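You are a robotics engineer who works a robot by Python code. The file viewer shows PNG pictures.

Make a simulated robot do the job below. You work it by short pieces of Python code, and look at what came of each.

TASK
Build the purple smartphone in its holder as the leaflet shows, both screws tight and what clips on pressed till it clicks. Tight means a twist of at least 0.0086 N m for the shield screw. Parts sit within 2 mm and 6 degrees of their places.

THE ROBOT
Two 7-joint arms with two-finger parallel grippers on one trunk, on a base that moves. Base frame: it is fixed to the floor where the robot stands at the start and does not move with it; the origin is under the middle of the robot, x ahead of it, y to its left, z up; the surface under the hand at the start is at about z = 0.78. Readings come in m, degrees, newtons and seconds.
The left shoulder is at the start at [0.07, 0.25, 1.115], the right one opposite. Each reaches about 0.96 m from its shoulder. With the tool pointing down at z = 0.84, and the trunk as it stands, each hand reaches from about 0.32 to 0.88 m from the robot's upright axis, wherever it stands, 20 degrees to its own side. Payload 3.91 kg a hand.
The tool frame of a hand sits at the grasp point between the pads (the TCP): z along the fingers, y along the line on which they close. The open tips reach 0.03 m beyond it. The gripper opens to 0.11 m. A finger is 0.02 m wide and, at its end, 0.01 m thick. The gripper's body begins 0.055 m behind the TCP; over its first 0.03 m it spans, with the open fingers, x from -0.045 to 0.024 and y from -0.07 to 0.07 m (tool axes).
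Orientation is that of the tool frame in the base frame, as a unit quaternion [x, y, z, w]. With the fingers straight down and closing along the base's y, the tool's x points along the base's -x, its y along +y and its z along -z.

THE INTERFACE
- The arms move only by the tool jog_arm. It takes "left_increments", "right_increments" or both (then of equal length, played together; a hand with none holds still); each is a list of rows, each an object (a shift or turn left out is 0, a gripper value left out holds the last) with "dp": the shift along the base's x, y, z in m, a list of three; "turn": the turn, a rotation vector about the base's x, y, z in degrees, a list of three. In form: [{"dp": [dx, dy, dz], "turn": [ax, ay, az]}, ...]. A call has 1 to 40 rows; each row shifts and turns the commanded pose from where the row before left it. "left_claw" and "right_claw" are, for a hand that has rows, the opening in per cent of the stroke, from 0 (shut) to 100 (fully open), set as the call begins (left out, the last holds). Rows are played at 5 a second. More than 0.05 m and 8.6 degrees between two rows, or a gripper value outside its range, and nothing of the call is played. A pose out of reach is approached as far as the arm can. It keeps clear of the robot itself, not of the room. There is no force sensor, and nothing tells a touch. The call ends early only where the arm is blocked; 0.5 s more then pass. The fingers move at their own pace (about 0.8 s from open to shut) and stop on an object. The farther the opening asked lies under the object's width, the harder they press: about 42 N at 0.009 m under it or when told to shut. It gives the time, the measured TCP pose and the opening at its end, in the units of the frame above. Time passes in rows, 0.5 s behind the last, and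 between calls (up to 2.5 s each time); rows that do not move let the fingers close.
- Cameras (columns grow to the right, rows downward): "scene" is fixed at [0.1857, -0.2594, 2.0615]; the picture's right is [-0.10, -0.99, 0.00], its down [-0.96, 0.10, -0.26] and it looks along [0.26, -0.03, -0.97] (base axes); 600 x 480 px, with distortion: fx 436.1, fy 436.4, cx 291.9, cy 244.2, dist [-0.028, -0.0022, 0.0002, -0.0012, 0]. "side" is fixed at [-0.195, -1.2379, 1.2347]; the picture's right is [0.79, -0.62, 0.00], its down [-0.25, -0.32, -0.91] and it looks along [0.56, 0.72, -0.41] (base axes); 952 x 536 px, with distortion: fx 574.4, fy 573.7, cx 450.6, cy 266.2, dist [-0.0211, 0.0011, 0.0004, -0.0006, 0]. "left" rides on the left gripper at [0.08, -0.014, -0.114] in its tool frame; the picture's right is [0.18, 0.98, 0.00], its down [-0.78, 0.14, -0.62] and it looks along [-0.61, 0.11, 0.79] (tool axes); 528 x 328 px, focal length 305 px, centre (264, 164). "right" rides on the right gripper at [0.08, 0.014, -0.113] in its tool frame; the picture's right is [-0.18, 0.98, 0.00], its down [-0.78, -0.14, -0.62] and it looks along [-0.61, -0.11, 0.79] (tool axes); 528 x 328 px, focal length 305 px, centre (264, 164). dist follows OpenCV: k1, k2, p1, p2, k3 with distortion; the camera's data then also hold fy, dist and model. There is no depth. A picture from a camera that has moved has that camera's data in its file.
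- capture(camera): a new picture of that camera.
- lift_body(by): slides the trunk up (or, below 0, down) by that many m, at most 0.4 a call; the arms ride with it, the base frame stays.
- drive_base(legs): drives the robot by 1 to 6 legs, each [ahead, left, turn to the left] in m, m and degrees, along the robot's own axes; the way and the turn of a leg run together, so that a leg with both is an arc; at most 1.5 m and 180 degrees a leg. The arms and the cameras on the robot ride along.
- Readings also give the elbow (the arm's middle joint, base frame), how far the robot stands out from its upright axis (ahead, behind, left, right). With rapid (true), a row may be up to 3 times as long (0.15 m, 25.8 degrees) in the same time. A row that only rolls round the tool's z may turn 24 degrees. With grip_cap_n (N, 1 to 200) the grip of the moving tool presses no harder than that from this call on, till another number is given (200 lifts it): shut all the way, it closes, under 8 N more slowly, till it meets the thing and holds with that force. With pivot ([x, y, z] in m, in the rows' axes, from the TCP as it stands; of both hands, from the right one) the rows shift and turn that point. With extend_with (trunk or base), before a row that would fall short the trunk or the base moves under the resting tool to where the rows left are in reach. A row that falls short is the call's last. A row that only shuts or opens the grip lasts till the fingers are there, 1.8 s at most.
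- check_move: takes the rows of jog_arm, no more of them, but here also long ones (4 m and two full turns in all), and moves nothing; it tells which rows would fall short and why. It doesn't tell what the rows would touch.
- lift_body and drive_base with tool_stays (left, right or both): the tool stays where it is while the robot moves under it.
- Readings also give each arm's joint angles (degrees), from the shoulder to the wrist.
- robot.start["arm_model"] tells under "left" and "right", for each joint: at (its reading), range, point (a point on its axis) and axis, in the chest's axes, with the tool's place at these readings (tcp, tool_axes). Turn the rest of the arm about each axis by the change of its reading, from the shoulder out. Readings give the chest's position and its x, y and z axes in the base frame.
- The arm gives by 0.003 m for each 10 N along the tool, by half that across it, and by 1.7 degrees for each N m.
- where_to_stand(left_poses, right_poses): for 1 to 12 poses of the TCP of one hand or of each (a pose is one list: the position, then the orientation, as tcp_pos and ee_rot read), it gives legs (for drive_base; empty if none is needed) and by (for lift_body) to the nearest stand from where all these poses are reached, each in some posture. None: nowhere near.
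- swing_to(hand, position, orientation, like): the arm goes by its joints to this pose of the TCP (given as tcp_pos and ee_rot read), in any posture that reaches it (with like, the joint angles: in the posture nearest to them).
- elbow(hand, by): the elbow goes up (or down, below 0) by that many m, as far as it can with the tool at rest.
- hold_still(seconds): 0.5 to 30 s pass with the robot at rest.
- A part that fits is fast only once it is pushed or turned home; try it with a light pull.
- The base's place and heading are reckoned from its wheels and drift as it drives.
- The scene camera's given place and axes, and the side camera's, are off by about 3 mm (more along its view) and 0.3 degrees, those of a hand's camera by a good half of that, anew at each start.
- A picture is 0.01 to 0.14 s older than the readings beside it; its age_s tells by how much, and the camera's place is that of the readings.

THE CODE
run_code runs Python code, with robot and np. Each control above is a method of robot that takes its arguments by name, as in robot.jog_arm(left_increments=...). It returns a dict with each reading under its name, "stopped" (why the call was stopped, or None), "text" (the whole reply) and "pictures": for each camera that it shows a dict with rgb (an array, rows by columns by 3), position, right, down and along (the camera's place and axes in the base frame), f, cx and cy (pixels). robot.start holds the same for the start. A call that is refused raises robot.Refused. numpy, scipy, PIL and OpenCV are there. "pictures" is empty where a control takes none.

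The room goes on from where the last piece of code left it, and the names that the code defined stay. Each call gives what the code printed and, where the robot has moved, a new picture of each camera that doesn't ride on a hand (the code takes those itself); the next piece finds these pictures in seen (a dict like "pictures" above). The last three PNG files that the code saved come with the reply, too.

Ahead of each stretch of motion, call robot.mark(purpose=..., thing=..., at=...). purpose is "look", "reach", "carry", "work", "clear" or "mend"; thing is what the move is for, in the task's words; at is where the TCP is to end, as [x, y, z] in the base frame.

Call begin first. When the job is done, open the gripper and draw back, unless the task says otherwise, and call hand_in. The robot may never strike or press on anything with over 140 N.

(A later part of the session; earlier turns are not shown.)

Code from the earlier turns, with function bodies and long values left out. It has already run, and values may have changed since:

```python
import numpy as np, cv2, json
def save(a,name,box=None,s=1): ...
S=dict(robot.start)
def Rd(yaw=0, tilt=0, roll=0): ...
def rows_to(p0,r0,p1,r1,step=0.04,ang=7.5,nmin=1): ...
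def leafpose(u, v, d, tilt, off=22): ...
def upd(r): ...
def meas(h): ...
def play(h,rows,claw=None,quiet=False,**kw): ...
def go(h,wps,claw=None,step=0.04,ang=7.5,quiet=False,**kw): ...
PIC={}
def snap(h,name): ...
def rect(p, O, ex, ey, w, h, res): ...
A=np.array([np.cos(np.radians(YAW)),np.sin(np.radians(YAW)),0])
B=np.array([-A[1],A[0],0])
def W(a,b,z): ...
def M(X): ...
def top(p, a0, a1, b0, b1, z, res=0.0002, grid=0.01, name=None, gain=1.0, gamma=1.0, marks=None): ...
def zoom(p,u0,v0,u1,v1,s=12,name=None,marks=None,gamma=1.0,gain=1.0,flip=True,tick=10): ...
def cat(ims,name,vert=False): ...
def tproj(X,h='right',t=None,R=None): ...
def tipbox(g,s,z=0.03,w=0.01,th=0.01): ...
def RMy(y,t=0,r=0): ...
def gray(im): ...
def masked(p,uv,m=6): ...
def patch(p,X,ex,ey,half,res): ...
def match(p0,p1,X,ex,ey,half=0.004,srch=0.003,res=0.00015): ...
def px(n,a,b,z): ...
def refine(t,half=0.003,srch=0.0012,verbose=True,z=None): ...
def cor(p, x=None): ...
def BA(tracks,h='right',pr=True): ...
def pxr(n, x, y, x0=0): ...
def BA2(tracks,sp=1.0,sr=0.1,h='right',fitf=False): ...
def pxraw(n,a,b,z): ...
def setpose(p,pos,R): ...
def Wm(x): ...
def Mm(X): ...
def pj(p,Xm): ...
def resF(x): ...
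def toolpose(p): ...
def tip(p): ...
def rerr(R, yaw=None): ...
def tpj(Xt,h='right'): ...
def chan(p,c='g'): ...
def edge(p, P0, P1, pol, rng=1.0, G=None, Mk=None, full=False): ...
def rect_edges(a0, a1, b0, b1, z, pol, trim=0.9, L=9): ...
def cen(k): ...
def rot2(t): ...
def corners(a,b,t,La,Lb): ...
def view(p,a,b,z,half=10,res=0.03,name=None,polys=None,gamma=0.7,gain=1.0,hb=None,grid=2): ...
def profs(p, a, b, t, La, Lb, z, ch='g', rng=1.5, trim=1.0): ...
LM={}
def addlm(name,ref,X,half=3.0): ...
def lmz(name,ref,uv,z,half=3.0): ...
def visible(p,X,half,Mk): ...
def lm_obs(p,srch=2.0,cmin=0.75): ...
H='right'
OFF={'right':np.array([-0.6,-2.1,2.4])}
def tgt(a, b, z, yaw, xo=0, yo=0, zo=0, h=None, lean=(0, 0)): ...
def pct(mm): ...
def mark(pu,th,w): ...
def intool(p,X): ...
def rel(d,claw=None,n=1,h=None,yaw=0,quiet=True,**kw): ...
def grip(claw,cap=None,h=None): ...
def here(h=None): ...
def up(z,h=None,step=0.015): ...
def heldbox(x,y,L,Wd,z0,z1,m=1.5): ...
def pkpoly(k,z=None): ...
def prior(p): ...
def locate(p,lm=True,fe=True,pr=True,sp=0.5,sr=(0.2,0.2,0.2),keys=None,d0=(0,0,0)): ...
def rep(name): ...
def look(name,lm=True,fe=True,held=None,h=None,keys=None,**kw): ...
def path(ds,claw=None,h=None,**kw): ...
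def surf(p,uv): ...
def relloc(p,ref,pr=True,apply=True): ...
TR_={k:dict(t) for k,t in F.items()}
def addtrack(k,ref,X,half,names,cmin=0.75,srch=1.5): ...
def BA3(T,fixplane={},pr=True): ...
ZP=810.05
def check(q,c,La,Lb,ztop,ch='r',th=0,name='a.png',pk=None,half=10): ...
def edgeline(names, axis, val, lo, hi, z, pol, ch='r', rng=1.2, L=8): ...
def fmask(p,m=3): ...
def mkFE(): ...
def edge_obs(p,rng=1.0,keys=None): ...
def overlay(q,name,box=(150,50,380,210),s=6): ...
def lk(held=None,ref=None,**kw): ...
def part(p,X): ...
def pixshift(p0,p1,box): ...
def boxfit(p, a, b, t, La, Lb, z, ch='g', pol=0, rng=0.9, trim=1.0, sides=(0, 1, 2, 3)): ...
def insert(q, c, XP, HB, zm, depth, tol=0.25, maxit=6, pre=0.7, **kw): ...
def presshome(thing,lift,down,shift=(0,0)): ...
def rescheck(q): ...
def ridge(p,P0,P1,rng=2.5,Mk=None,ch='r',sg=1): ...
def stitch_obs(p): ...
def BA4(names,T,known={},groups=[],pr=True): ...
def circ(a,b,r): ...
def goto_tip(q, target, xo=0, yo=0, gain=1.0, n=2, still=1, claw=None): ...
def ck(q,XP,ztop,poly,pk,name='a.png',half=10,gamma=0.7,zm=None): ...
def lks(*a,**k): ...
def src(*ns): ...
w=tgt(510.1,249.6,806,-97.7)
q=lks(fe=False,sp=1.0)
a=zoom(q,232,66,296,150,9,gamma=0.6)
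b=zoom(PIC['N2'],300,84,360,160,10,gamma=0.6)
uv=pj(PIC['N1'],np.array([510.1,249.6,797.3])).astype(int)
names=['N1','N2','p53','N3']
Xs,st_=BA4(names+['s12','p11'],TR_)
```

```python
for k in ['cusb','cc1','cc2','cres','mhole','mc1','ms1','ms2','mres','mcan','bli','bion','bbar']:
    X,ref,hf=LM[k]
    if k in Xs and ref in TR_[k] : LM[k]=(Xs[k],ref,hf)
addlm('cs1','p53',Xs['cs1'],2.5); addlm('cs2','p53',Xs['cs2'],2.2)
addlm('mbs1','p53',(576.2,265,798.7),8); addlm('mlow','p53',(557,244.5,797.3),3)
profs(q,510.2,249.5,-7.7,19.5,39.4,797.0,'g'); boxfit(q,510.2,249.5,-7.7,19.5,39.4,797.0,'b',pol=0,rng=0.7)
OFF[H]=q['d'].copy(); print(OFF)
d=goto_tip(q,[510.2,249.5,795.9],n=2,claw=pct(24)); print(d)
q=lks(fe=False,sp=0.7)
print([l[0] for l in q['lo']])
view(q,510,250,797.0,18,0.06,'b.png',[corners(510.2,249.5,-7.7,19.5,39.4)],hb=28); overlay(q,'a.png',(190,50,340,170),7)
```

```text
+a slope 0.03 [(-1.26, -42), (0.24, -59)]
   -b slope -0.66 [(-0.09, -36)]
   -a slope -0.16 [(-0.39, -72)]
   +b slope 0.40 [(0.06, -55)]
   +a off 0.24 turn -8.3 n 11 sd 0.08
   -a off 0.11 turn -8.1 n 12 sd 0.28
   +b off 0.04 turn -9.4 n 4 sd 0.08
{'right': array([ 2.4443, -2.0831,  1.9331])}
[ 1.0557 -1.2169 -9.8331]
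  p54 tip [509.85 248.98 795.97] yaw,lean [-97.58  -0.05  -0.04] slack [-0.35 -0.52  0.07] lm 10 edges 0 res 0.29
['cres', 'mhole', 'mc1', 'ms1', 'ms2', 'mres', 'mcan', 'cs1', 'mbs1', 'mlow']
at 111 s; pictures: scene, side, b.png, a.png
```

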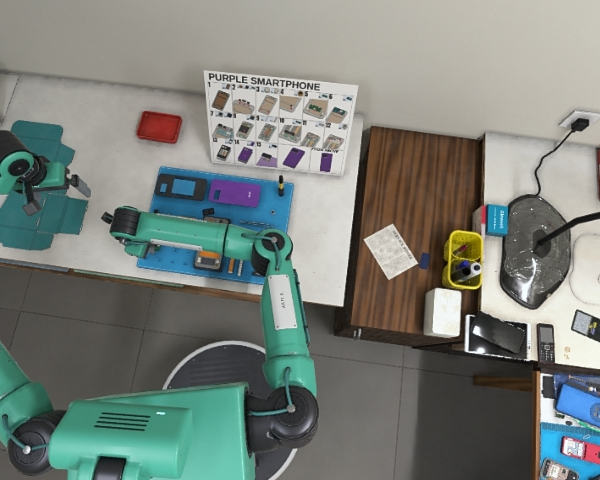

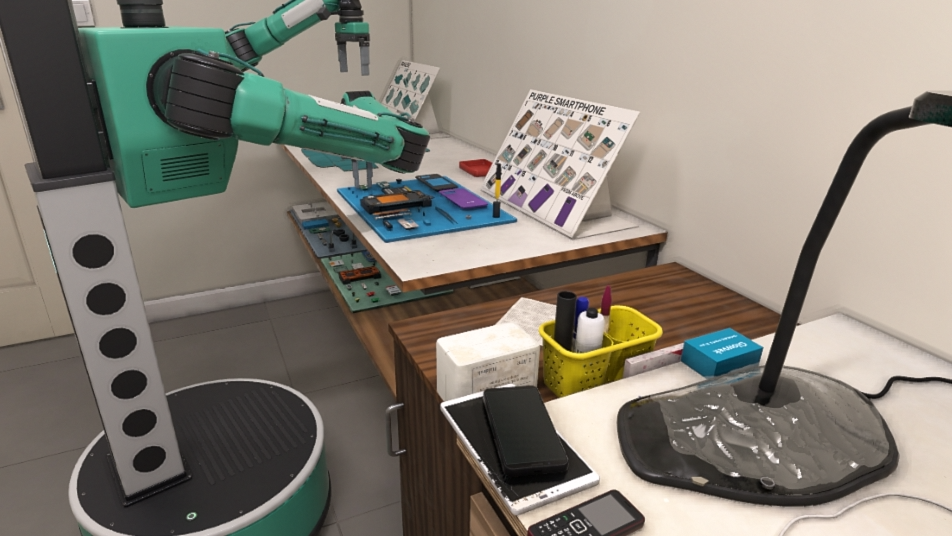

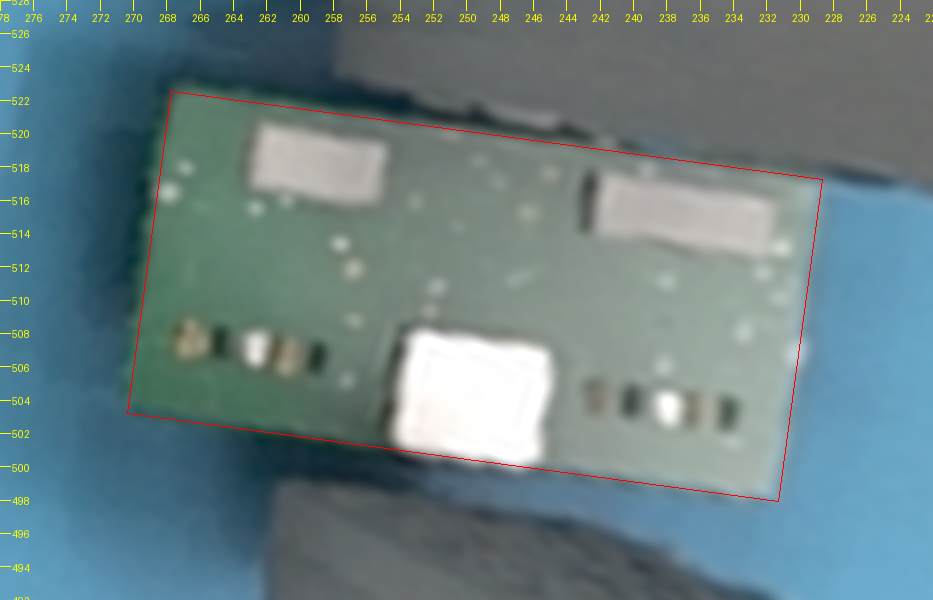

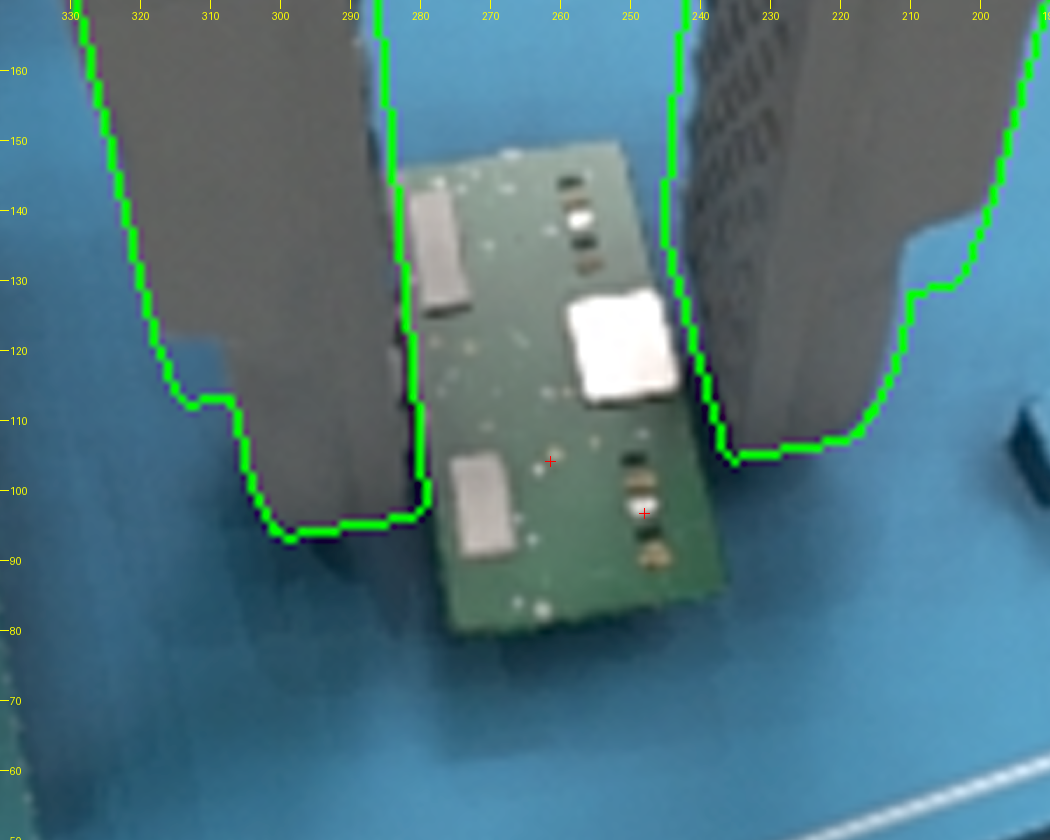

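```python
path([(0.5,0.3,-0.3)],claw=0,grip_cap_n=7); grip(0)
for k in ['cusb','cc1','cc2','cres','cs1','cs2']: LM.pop(k,None)
q=lks(fe=False,sp=0.5,d0=q['d']-OFF[H])
profs(q,510.3,249.5,-7.7,19.6,39.4,797.0,'g')
view(q,510,250,797.0,18,0.06,'b.png',[corners(510.2,249.5,-7.7,19.5,39.4)],hb=28)
```

```text
gap 0.0195 t 112.5
  p55 tip [510.55 249.58 795.8 ] yaw,lean [-97.62   0.02  -0.07] slack [-0.15 -0.22  0.2 ] lm 8 edges 0 res 0.19
   +a slope 0.04 [(-1.35, -40), (0.09, -30)]
   -b slope -0.70 [(0.36, -42)]
   -a slope -0.18 [(-0.45, -55)]
   +b slope 0.42 [(-0.12, -41)]
at 113 s; pictures: scene, side, b.png
```

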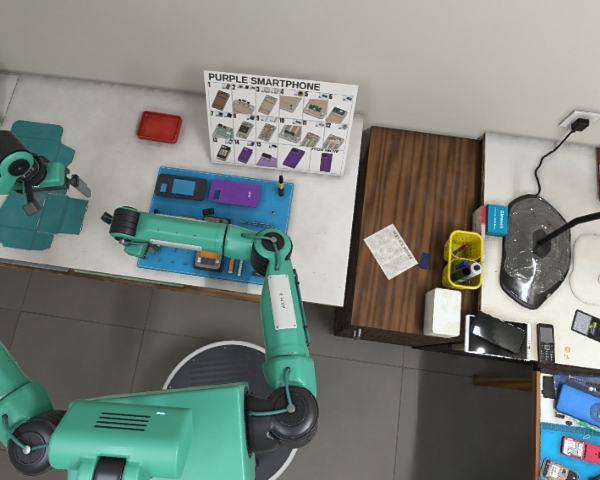

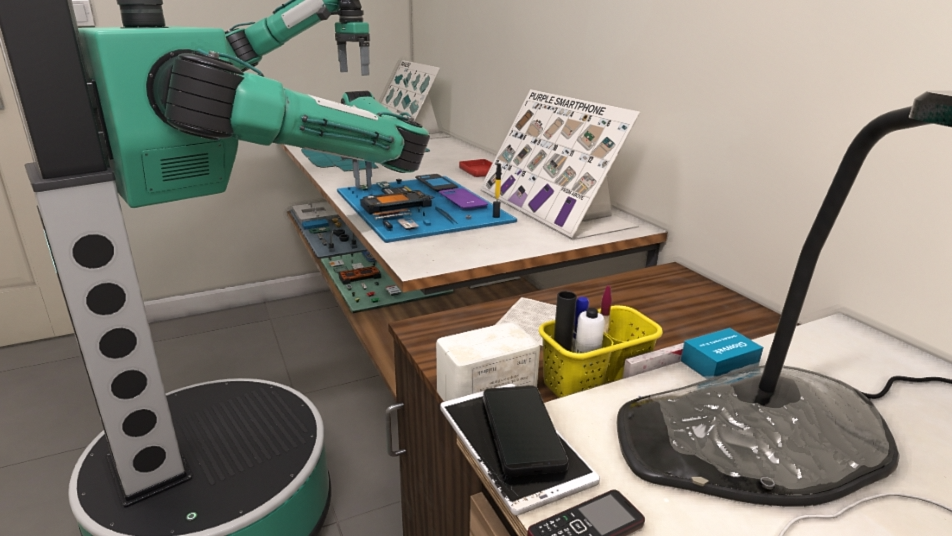

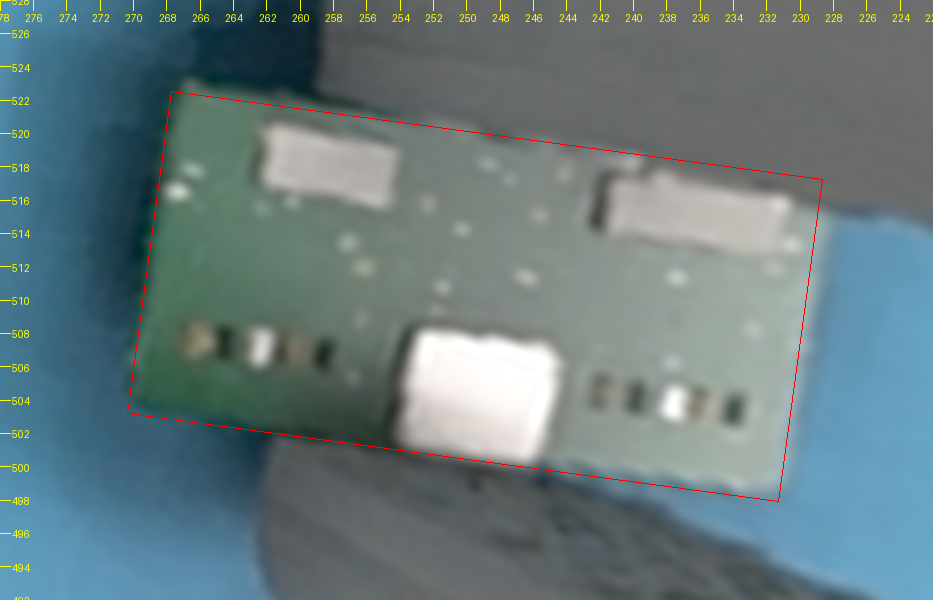

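```python
XC=intool(q,[510.45,249.25,797.0]); print(XC)
HB=heldbox(XC[0],XC[1],39.7,19.8,26.5,30)
c=cen('chg'); OFF[H]=np.array([2.9,-2.7,2.1])
w=tgt(c[0],c[1],814.3,-90,XC[0],XC[1]); mark('carry','charging board',tgt(c[0],c[1],811.3,-90,XC[0],XC[1]))
go(H,[up(803,step=0.008),tgt(506,220,820,-96),tgt(c[0]+1,c[1]+12,821,-90,XC[0],XC[1]),w+(0.008,)])
q=lks(HB,sp=1.0); rescheck(q)
print('board centre',part(q,XC).round(2),'pocket',c, S['right_finger_gap'])
overlay(q,'a.png',(170,30,400,190),5)
t=part(q,XC)
cat([view(q,t[0],t[1],t[2],15,0.06,polys=[corners(t[0],t[1],0,19.8,39.65)],hb=28),view(q,c[0],c[1],ZP,15,0.06,polys=[pkpoly('chg')[:,:2]],hb=28)],'b.png',True)
```

```text
[-0.3399 -0.0504 28.8043]
right t 115.1 pos [ 0.49   -0.0402  0.844 ] err mm [ 1.4 -1.5  1.8] rot err [ 0.09  0.07 -0.33] gap 0.0195 stopped None
  p56 tip [486.87  75.29 814.89] yaw,lean [-90.21  -0.3   -0.57] slack [ 0.24 -0.98  0.59] lm 4 edges 116 res 0.83
{('main', (1, 0)): (-0.01, 12), ('main', (0, -1)): (-0.19, 3), ('main', (-1, 0)): (-0.03, 12), ('main', (0, 1)): (-0.1, 3), ('bat', (1, 0)): (-0.03, 12), ('bat', (0, -1)): (-0.1, 11), ('bat', (-1, 0)): (0.06, 4), ('bat', (0, 1)): (0.12, 15), ('chg', (0, 1)): (0.12, 4), ('rim', (1, 0)): (0.18, 2), ('rim', (0, -1)): (0.08, 18), ('rim', (-1, 0)): (-0.0, 3), ('rim', (0, 1)): (-0.12, 17)}
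board centre [486.82  74.96 816.09] pocket [486.575  75.925] 0.0195
at 116 s; pictures: scene, side, a.png, b.png
```

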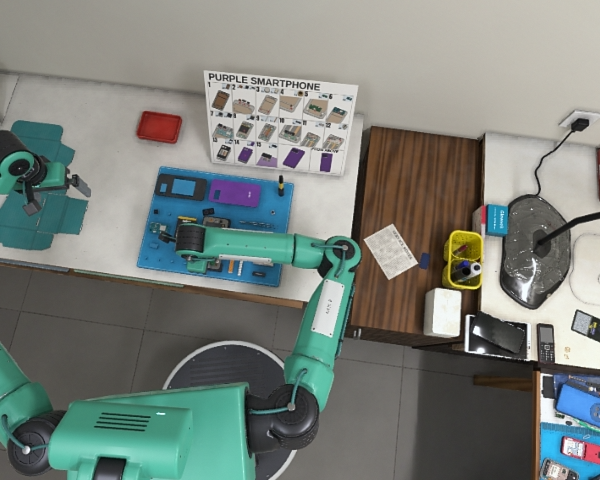

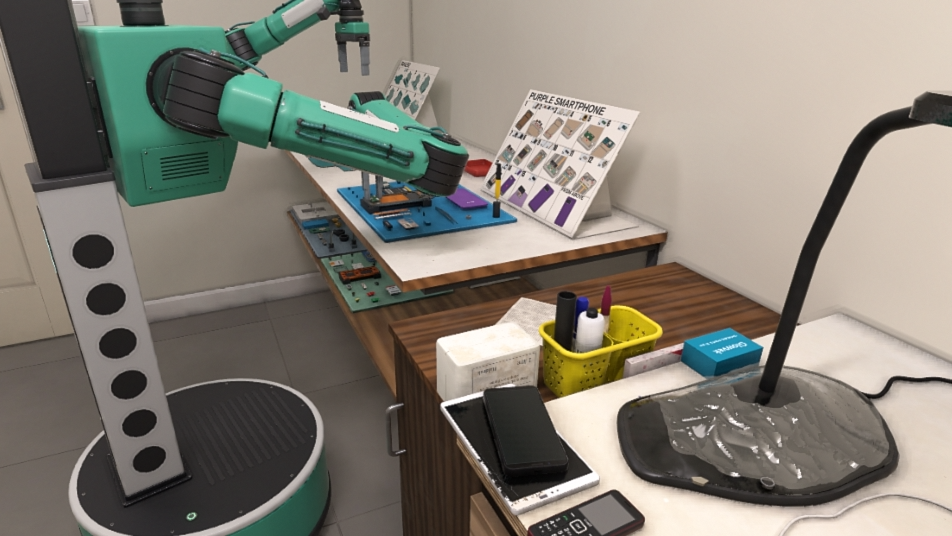

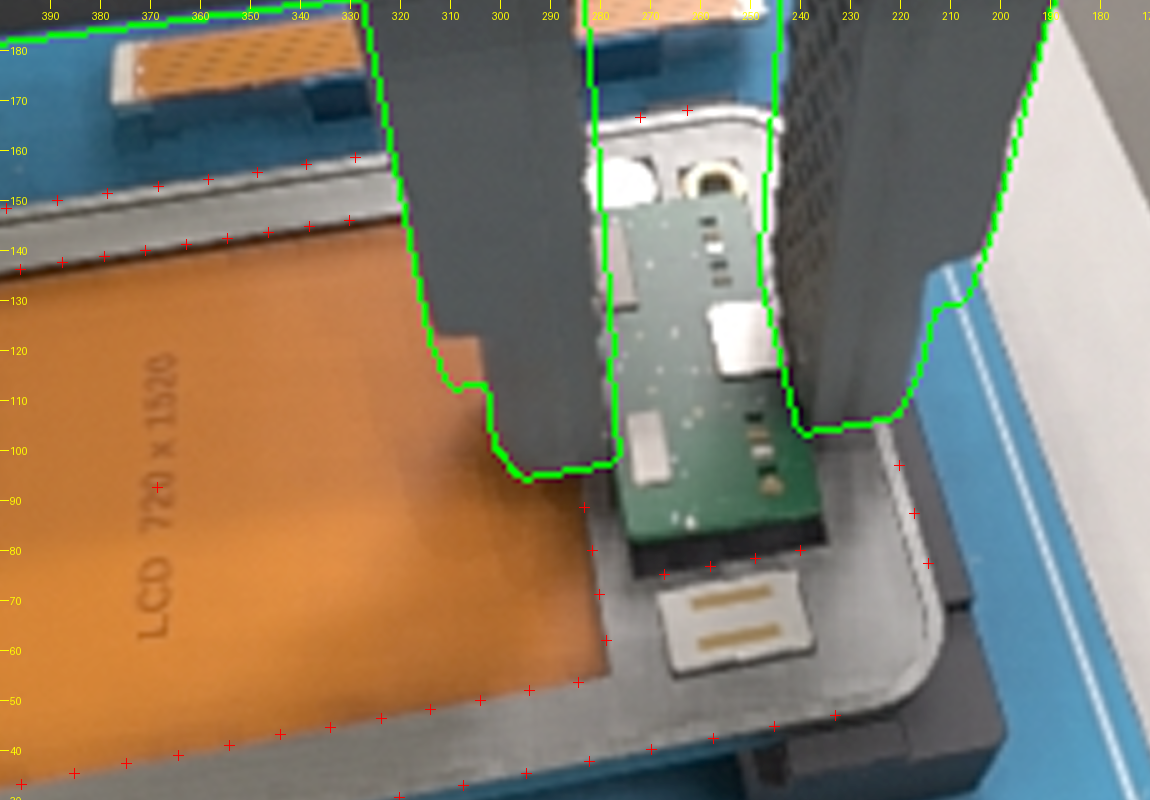

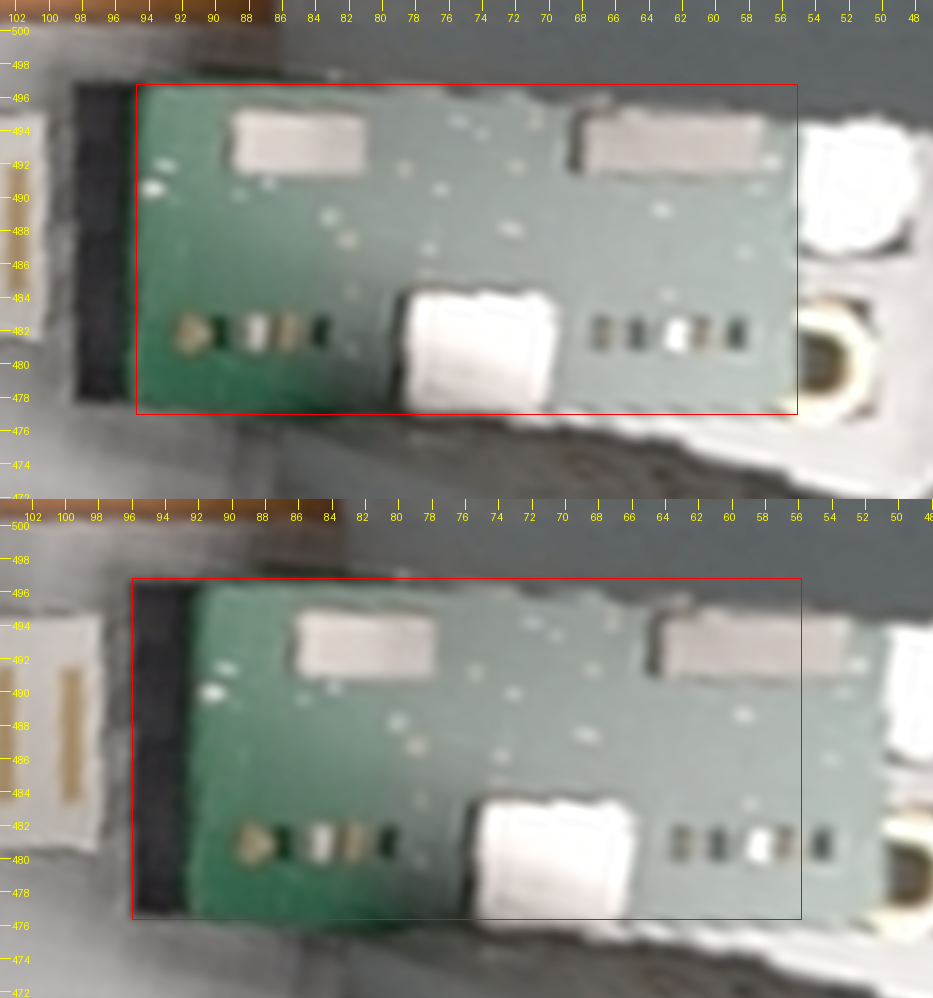

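```python
OFF[H]=q['d'].copy()
e=c-part(q,XC)[:2]; dz=811.3-tip(q)[2]
path([(e[0],e[1],dz*0.6,0.2),(0,0,dz*0.4),(0,0,0)])
q=lks(HB,sp=0.7); rescheck(q)
t=part(q,XC); print('board centre',t.round(2),'err',(c-t[:2]).round(2))
profs(q,t[0],t[1],0,19.8,39.65,t[2],'g',trim=1.5)
cat([view(q,t[0],t[1],t[2],15,0.06,polys=[corners(t[0],t[1],0,19.8,39.65)],hb=28),view(q,c[0],c[1],ZP,15,0.06,polys=[pkpoly('chg')[:,:2]],hb=28)],'b.png',True)
```

```text
p57 tip [486.58  76.72 811.37] yaw,lean [-89.71  -0.38  -0.69] slack [-0.04  0.47  0.07] lm 4 edges 113 res 0.64
{('main', (1, 0)): (0.0, 12), ('main', (0, -1)): (-0.22, 3), ('main', (-1, 0)): (-0.02, 12), ('main', (0, 1)): (-0.05, 3), ('bat', (1, 0)): (-0.02, 12), ('bat', (0, -1)): (-0.11, 11), ('bat', (-1, 0)): (0.05, 3), ('bat', (0, 1)): (0.12, 15), ('rim', (1, 0)): (0.17, 2), ('rim', (0, -1)): (0.06, 18), ('rim', (-1, 0)): (-0.02, 2), ('rim', (0, 1)): (-0.08, 20)}
board centre [486.54  76.4  812.57] err [ 0.03 -0.47]
   +a slope 0.05 [(-1.38, -28), (-0.27, -43), (0.57, 15)]
   -b slope -0.72 [(-0.12, 28), (0.87, -82)]
   -a slope -0.19 [(-0.57, -43), (0.15, 19), (0.93, -20)]
   +b slope 0.44 [(0.06, -64), (1.05, 85)]
at 117 s; pictures: scene, side, b.png
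```

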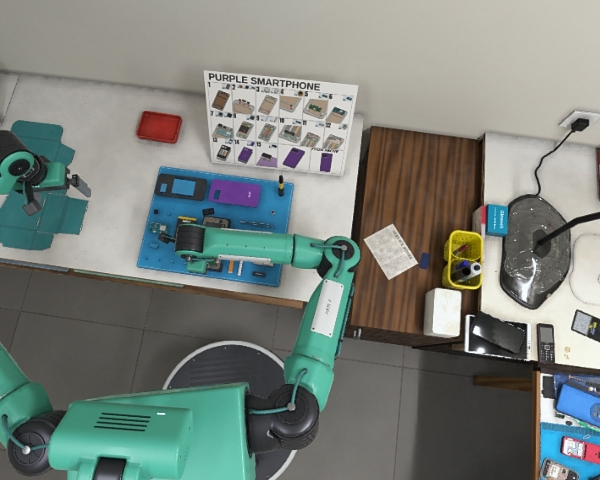

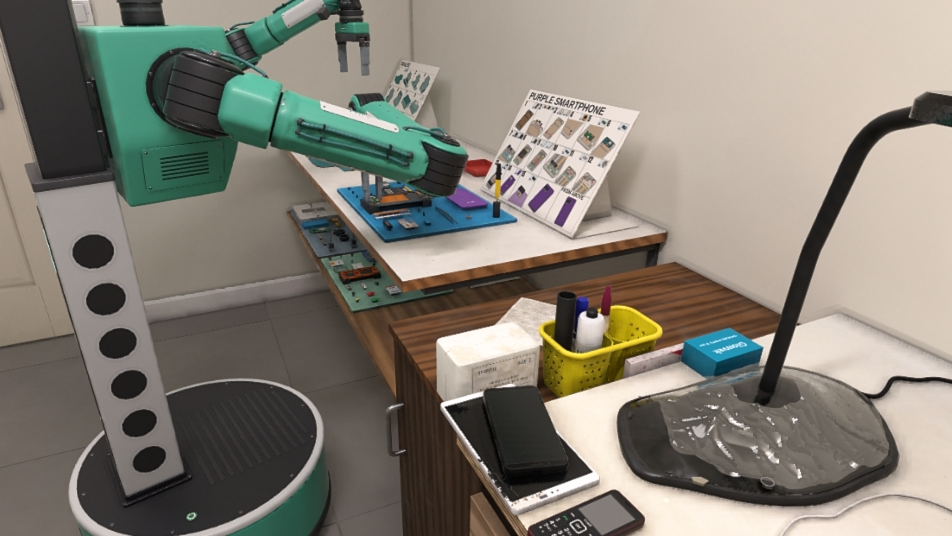

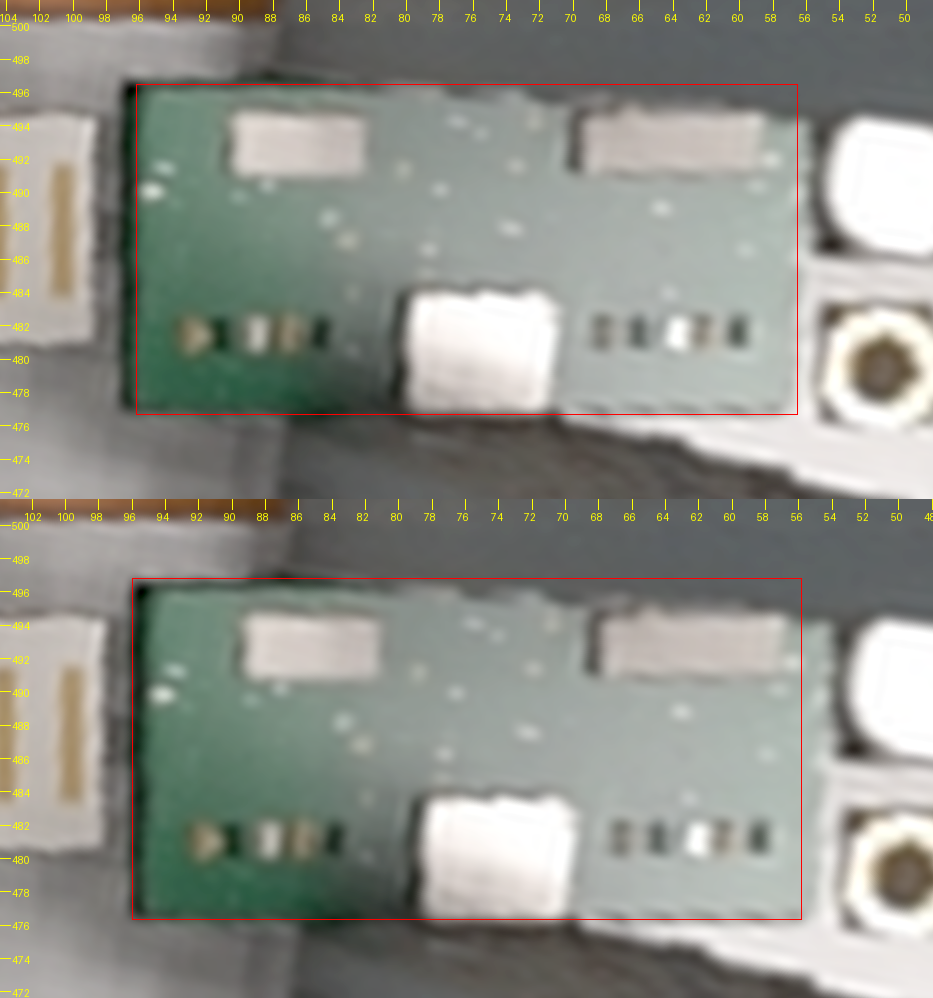

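```python
p0=PIC['p54']; p1=PIC['p55']
p0['held']=heldbox(0,0,40,20,26.5,30); p1['held']=p0['held']
pc=relloc(p1,p0,apply=False)
for X,hf in [((507.25,263.41,797.2),4),((517,267.3,797),1.5),((512.48,257.25,797),2.2),((511.26,238,797),1.5),((504,238,797.2),4),((518.1,259.1,798.2),3),((515.5,240,798.3),3)]:
    Y,cc=match(p0,pc,Wm(np.array(X)),-B,-A,hf/1000,0.0015,0.00005)
    cam=Mm(pc['position']); print(X,(Mm(Y)-X).round(2) if Y is not None else None,round(cc,2),((cam-X)[:2]/(cam[2]-X[2])).round(2))
print(pixshift(p1,q,(240,84,275,140)))
```

```text
rel: n 97 med 0.94 tip [510.48 249.74 795.8 ] lean [-97.6    0.39  -0.04] moved [ 0.62  0.76 -0.17] slack [0.12 0.46 0.13]
(507.25, 263.41, 797.2) [-0.01 -0.17  0.  ] 0.95 [0.2  0.44]
(517, 267.3, 797) [-0.12 -0.41  0.  ] 0.96 [0.13 0.41]
(512.48, 257.25, 797) [ 0.01 -0.39  0.  ] 0.93 [0.16 0.49]
(511.26, 238, 797) [ 0.14 -0.48  0.  ] 0.93 [0.17 0.62]
(504, 238, 797.2) [ 0.18 -0.14  0.  ] 0.98 [0.22 0.62]
(518.1, 259.1, 798.2) [-0.06 -0.05  0.  ] 0.97 [0.12 0.48]
(515.5, 240, 798.3) [-0.16 -0.72  0.  ] 0.89 [0.14 0.61]
(np.float64(0.125), np.float64(0.0), 0.95)
at 117 s; pictures: none, as the robot has not moved
```

```python
XC=XC+np.array([0.16,0.05,-0.3])
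e=c-part(q,XC)[:2]; print(e)
path([(e[0],e[1],0,-0.2),(0,0,-0.4)])
q=lks(HB,sp=0.5,d0=q['d']-OFF[H]+[0,0,0.2]); rescheck(q)
t=part(q,XC); print('board centre',t.round(2),'err',(c-t[:2]).round(2))
profs(q,t[0],t[1],0,19.8,39.65,t[2],'g',trim=1.5)
cat([view(q,t[0],t[1],t[2],15,0.06,polys=[corners(t[0],t[1],0,19.8,39.65)],hb=28),view(q,c[0],c[1],ZP,15,0.06,polys=[pkpoly('chg')[:,:2]],hb=28)],'b.png',True)
```

```text
[-0.0196 -0.6341]
  p58 tip [486.41  76.4  811.31] yaw,lean [-90.2   -0.42  -0.69] slack [-0.19  0.78  0.41] lm 4 edges 111 res 0.65
{('main', (1, 0)): (0.01, 12), ('main', (0, -1)): (-0.21, 3), ('main', (-1, 0)): (-0.01, 12), ('main', (0, 1)): (-0.05, 3), ('bat', (1, 0)): (-0.03, 12), ('bat', (0, -1)): (-0.14, 11), ('bat', (-1, 0)): (0.06, 3), ('bat', (0, 1)): (0.12, 15), ('rim', (1, 0)): (0.18, 1), ('rim', (0, -1)): (0.06, 18), ('rim', (-1, 0)): (-0.03, 2), ('rim', (0, 1)): (-0.09, 19)}
board centre [486.42  76.24 812.81] err [ 0.15 -0.32]
   +a slope 0.05 [(-1.35, -27), (-0.21, -45), (0.63, 21)]
   -b slope -0.72 [(0.48, -63), (1.35, 54)]
   -a slope -0.19 [(-0.6, -27), (0.09, 12), (0.9, -22)]
   +b slope 0.43 [(0.15, -66), (1.23, 94)]
at 118 s; pictures: scene, side, b.png
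```

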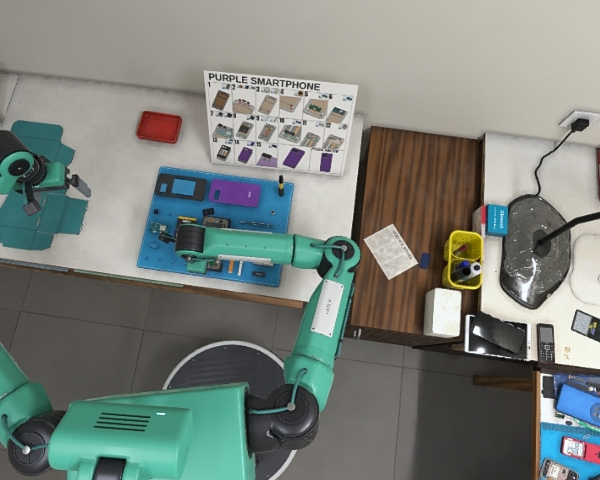

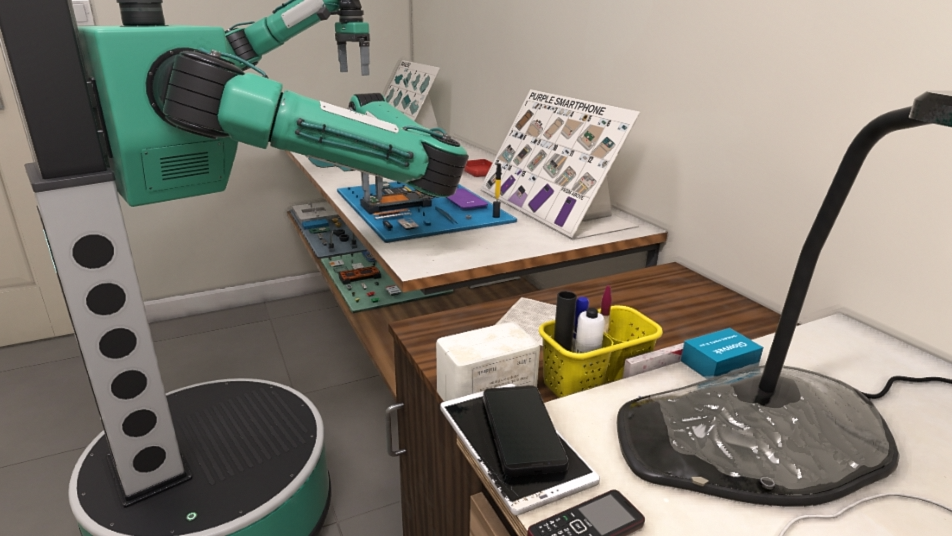

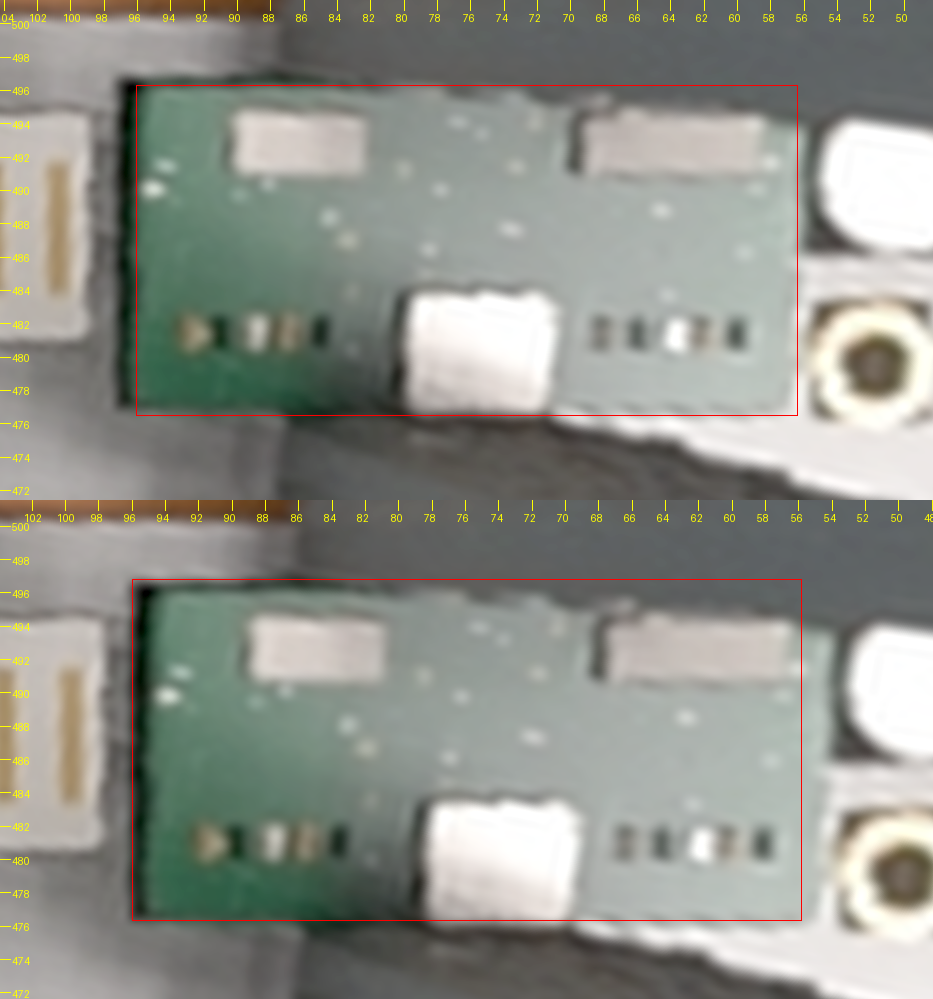

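```python
path([(0.15,-0.4,0,0.1)])
q=lks(HB,sp=0.5,d0=q['d']-OFF[H])
t=part(q,XC); e=c-t[:2]; print('board centre',t.round(2),'err',e.round(2))
if np.abs(e).max()<0.2:
    grip(pct(23.2))
    q=lks(HB,sp=0.5,d0=q['d']-OFF[H])
    for z in(808.5,): profs(q,c[0],c[1],0,19.8,39.65,z,'g',trim=1.5)
cat([view(q,c[0],c[1],808.5,15,0.06,polys=[corners(c[0],c[1],0,19.8,39.65)],hb=28),view(q,c[0],c[1],ZP,15,0.06,polys=[pkpoly('chg')[:,:2]],hb=28)],'b.png',True)
```

```text
p59 tip [486.41  76.39 811.3 ] yaw,lean [-90.21  -0.43  -0.69] slack [-0.34  1.17  0.4 ] lm 4 edges 111 res 0.69
board centre [486.42  76.23 812.79] err [ 0.15 -0.3 ]
at 119 s; pictures: scene, side, b.png
```

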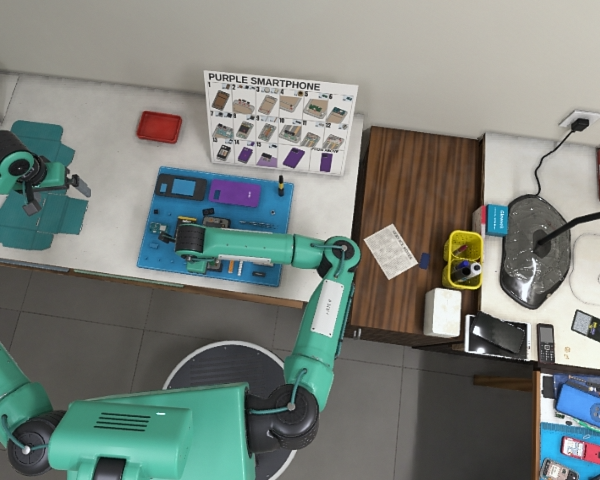

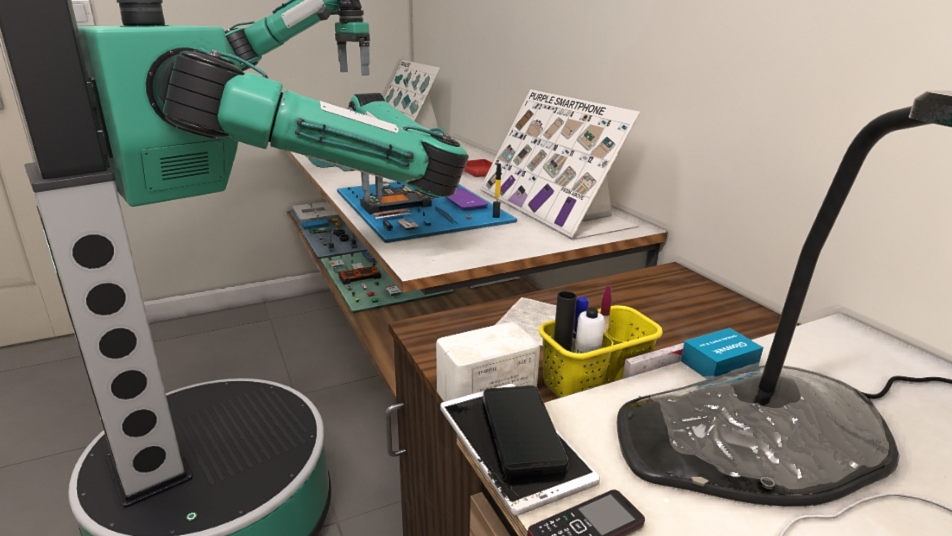

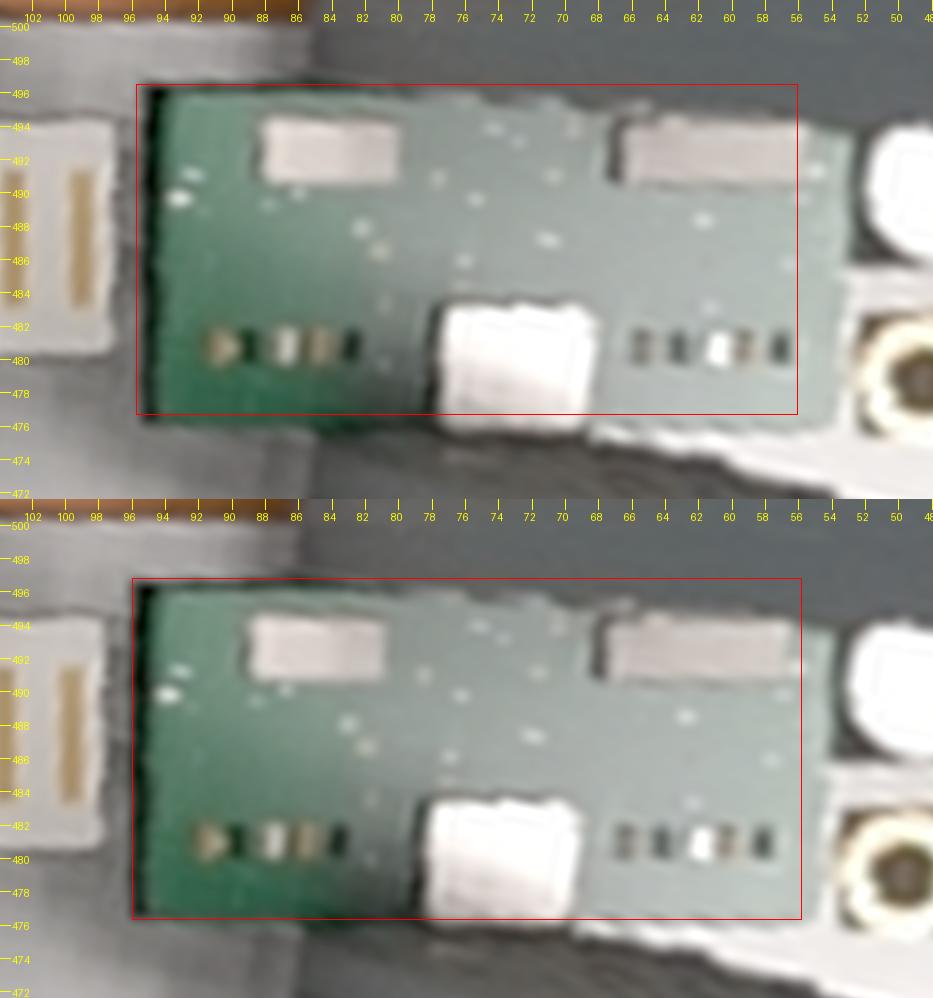

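```python
path([(0.05,-0.1,0.25)])
q=lks(HB,sp=0.5,d0=q['d']-OFF[H])
t=part(q,XC); e=c-t[:2]; print('board centre',t.round(2),'err',e.round(2))
if np.abs(e).max()<0.2:
    grip(pct(23.2))
    q=lks(HB,sp=0.5,d0=q['d']-OFF[H])
    for z in(808.5,): profs(q,c[0],c[1],0,19.8,39.65,z,'g',trim=1.5)
cat([view(q,c[0],c[1],808.5,15,0.06,polys=[corners(c[0],c[1],0,19.8,39.65)],hb=28),view(q,c[0],c[1],ZP,15,0.06,polys=[pkpoly('chg')[:,:2]],hb=28)],'b.png',True)
```

```text
p60 tip [486.41  76.4  811.31] yaw,lean [-90.22  -0.44  -0.7 ] slack [-0.39  1.28  0.16] lm 4 edges 111 res 0.67
board centre [486.42  76.23 812.81] err [ 0.15 -0.31]
at 120 s; pictures: scene, side, b.png
```

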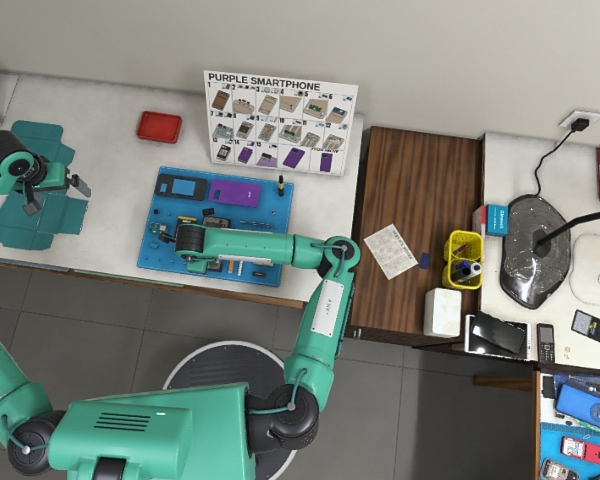

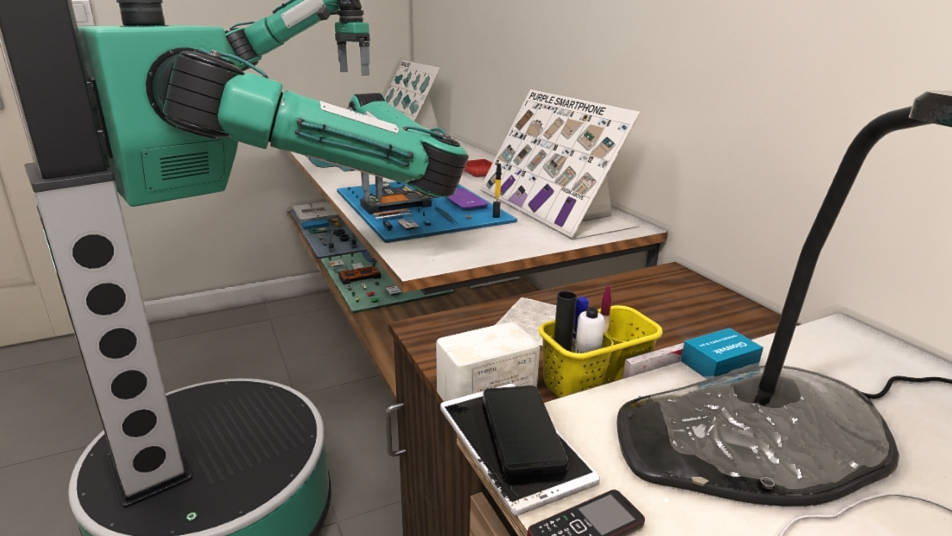

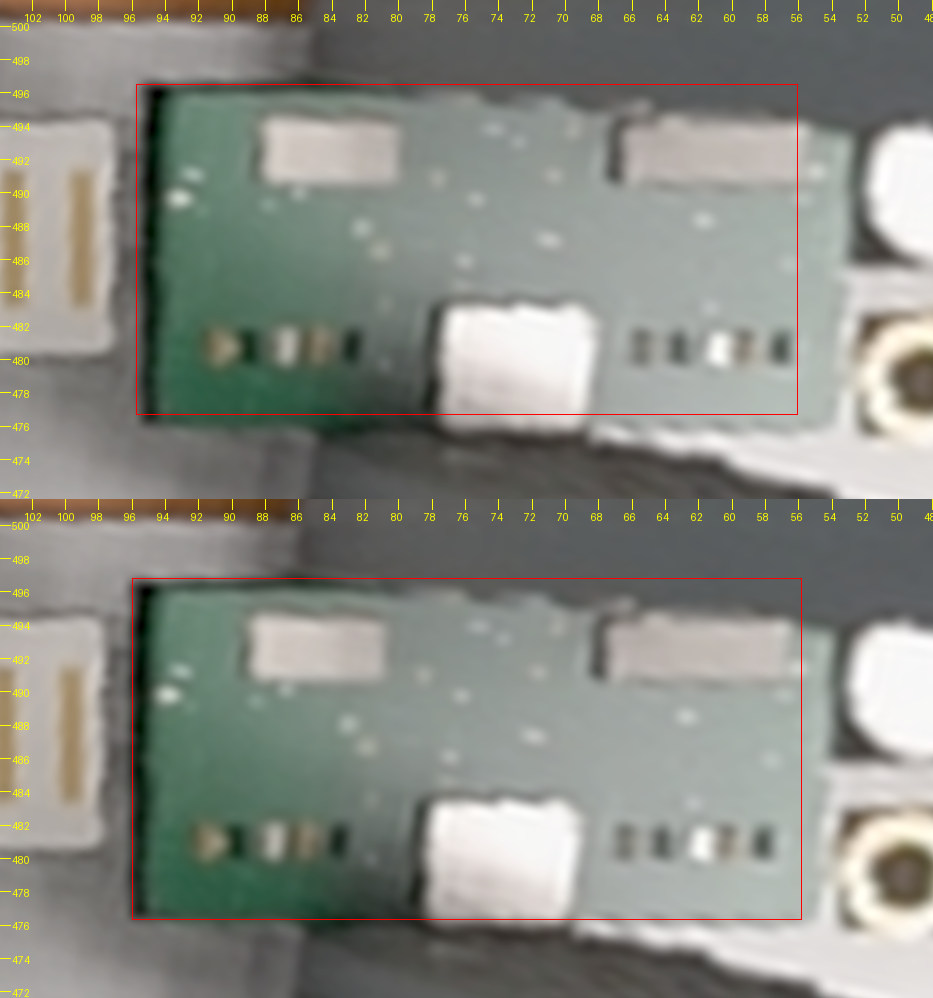

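```python
path([(0.15,-0.55,0.0)])
q=lks(HB,sp=0.5,d0=q['d']-OFF[H]+[0,0.2,0])
t=part(q,XC); e=c-t[:2]; print('board centre',t.round(2),'err',e.round(2))
if np.abs(e).max()<0.22:
    grip(pct(23.2))
    q=lks(HB,sp=0.5,d0=q['d']-OFF[H])
    for z in(808.5,): profs(q,c[0],c[1],0,19.8,39.65,z,'g',trim=1.5)
cat([view(q,c[0],c[1],808.5,15,0.06,polys=[corners(c[0],c[1],0,19.8,39.65)],hb=28),view(q,c[0],c[1],ZP,15,0.06,polys=[pkpoly('chg')[:,:2]],hb=28)],'b.png',True)
```

```text
p61 tip [486.41  76.39 811.29] yaw,lean [-90.23  -0.44  -0.71] slack [-0.54  1.82  0.14] lm 4 edges 111 res 0.62
board centre [486.42  76.23 812.79] err [ 0.15 -0.3 ]
at 120 s; pictures: scene, side, b.png
```

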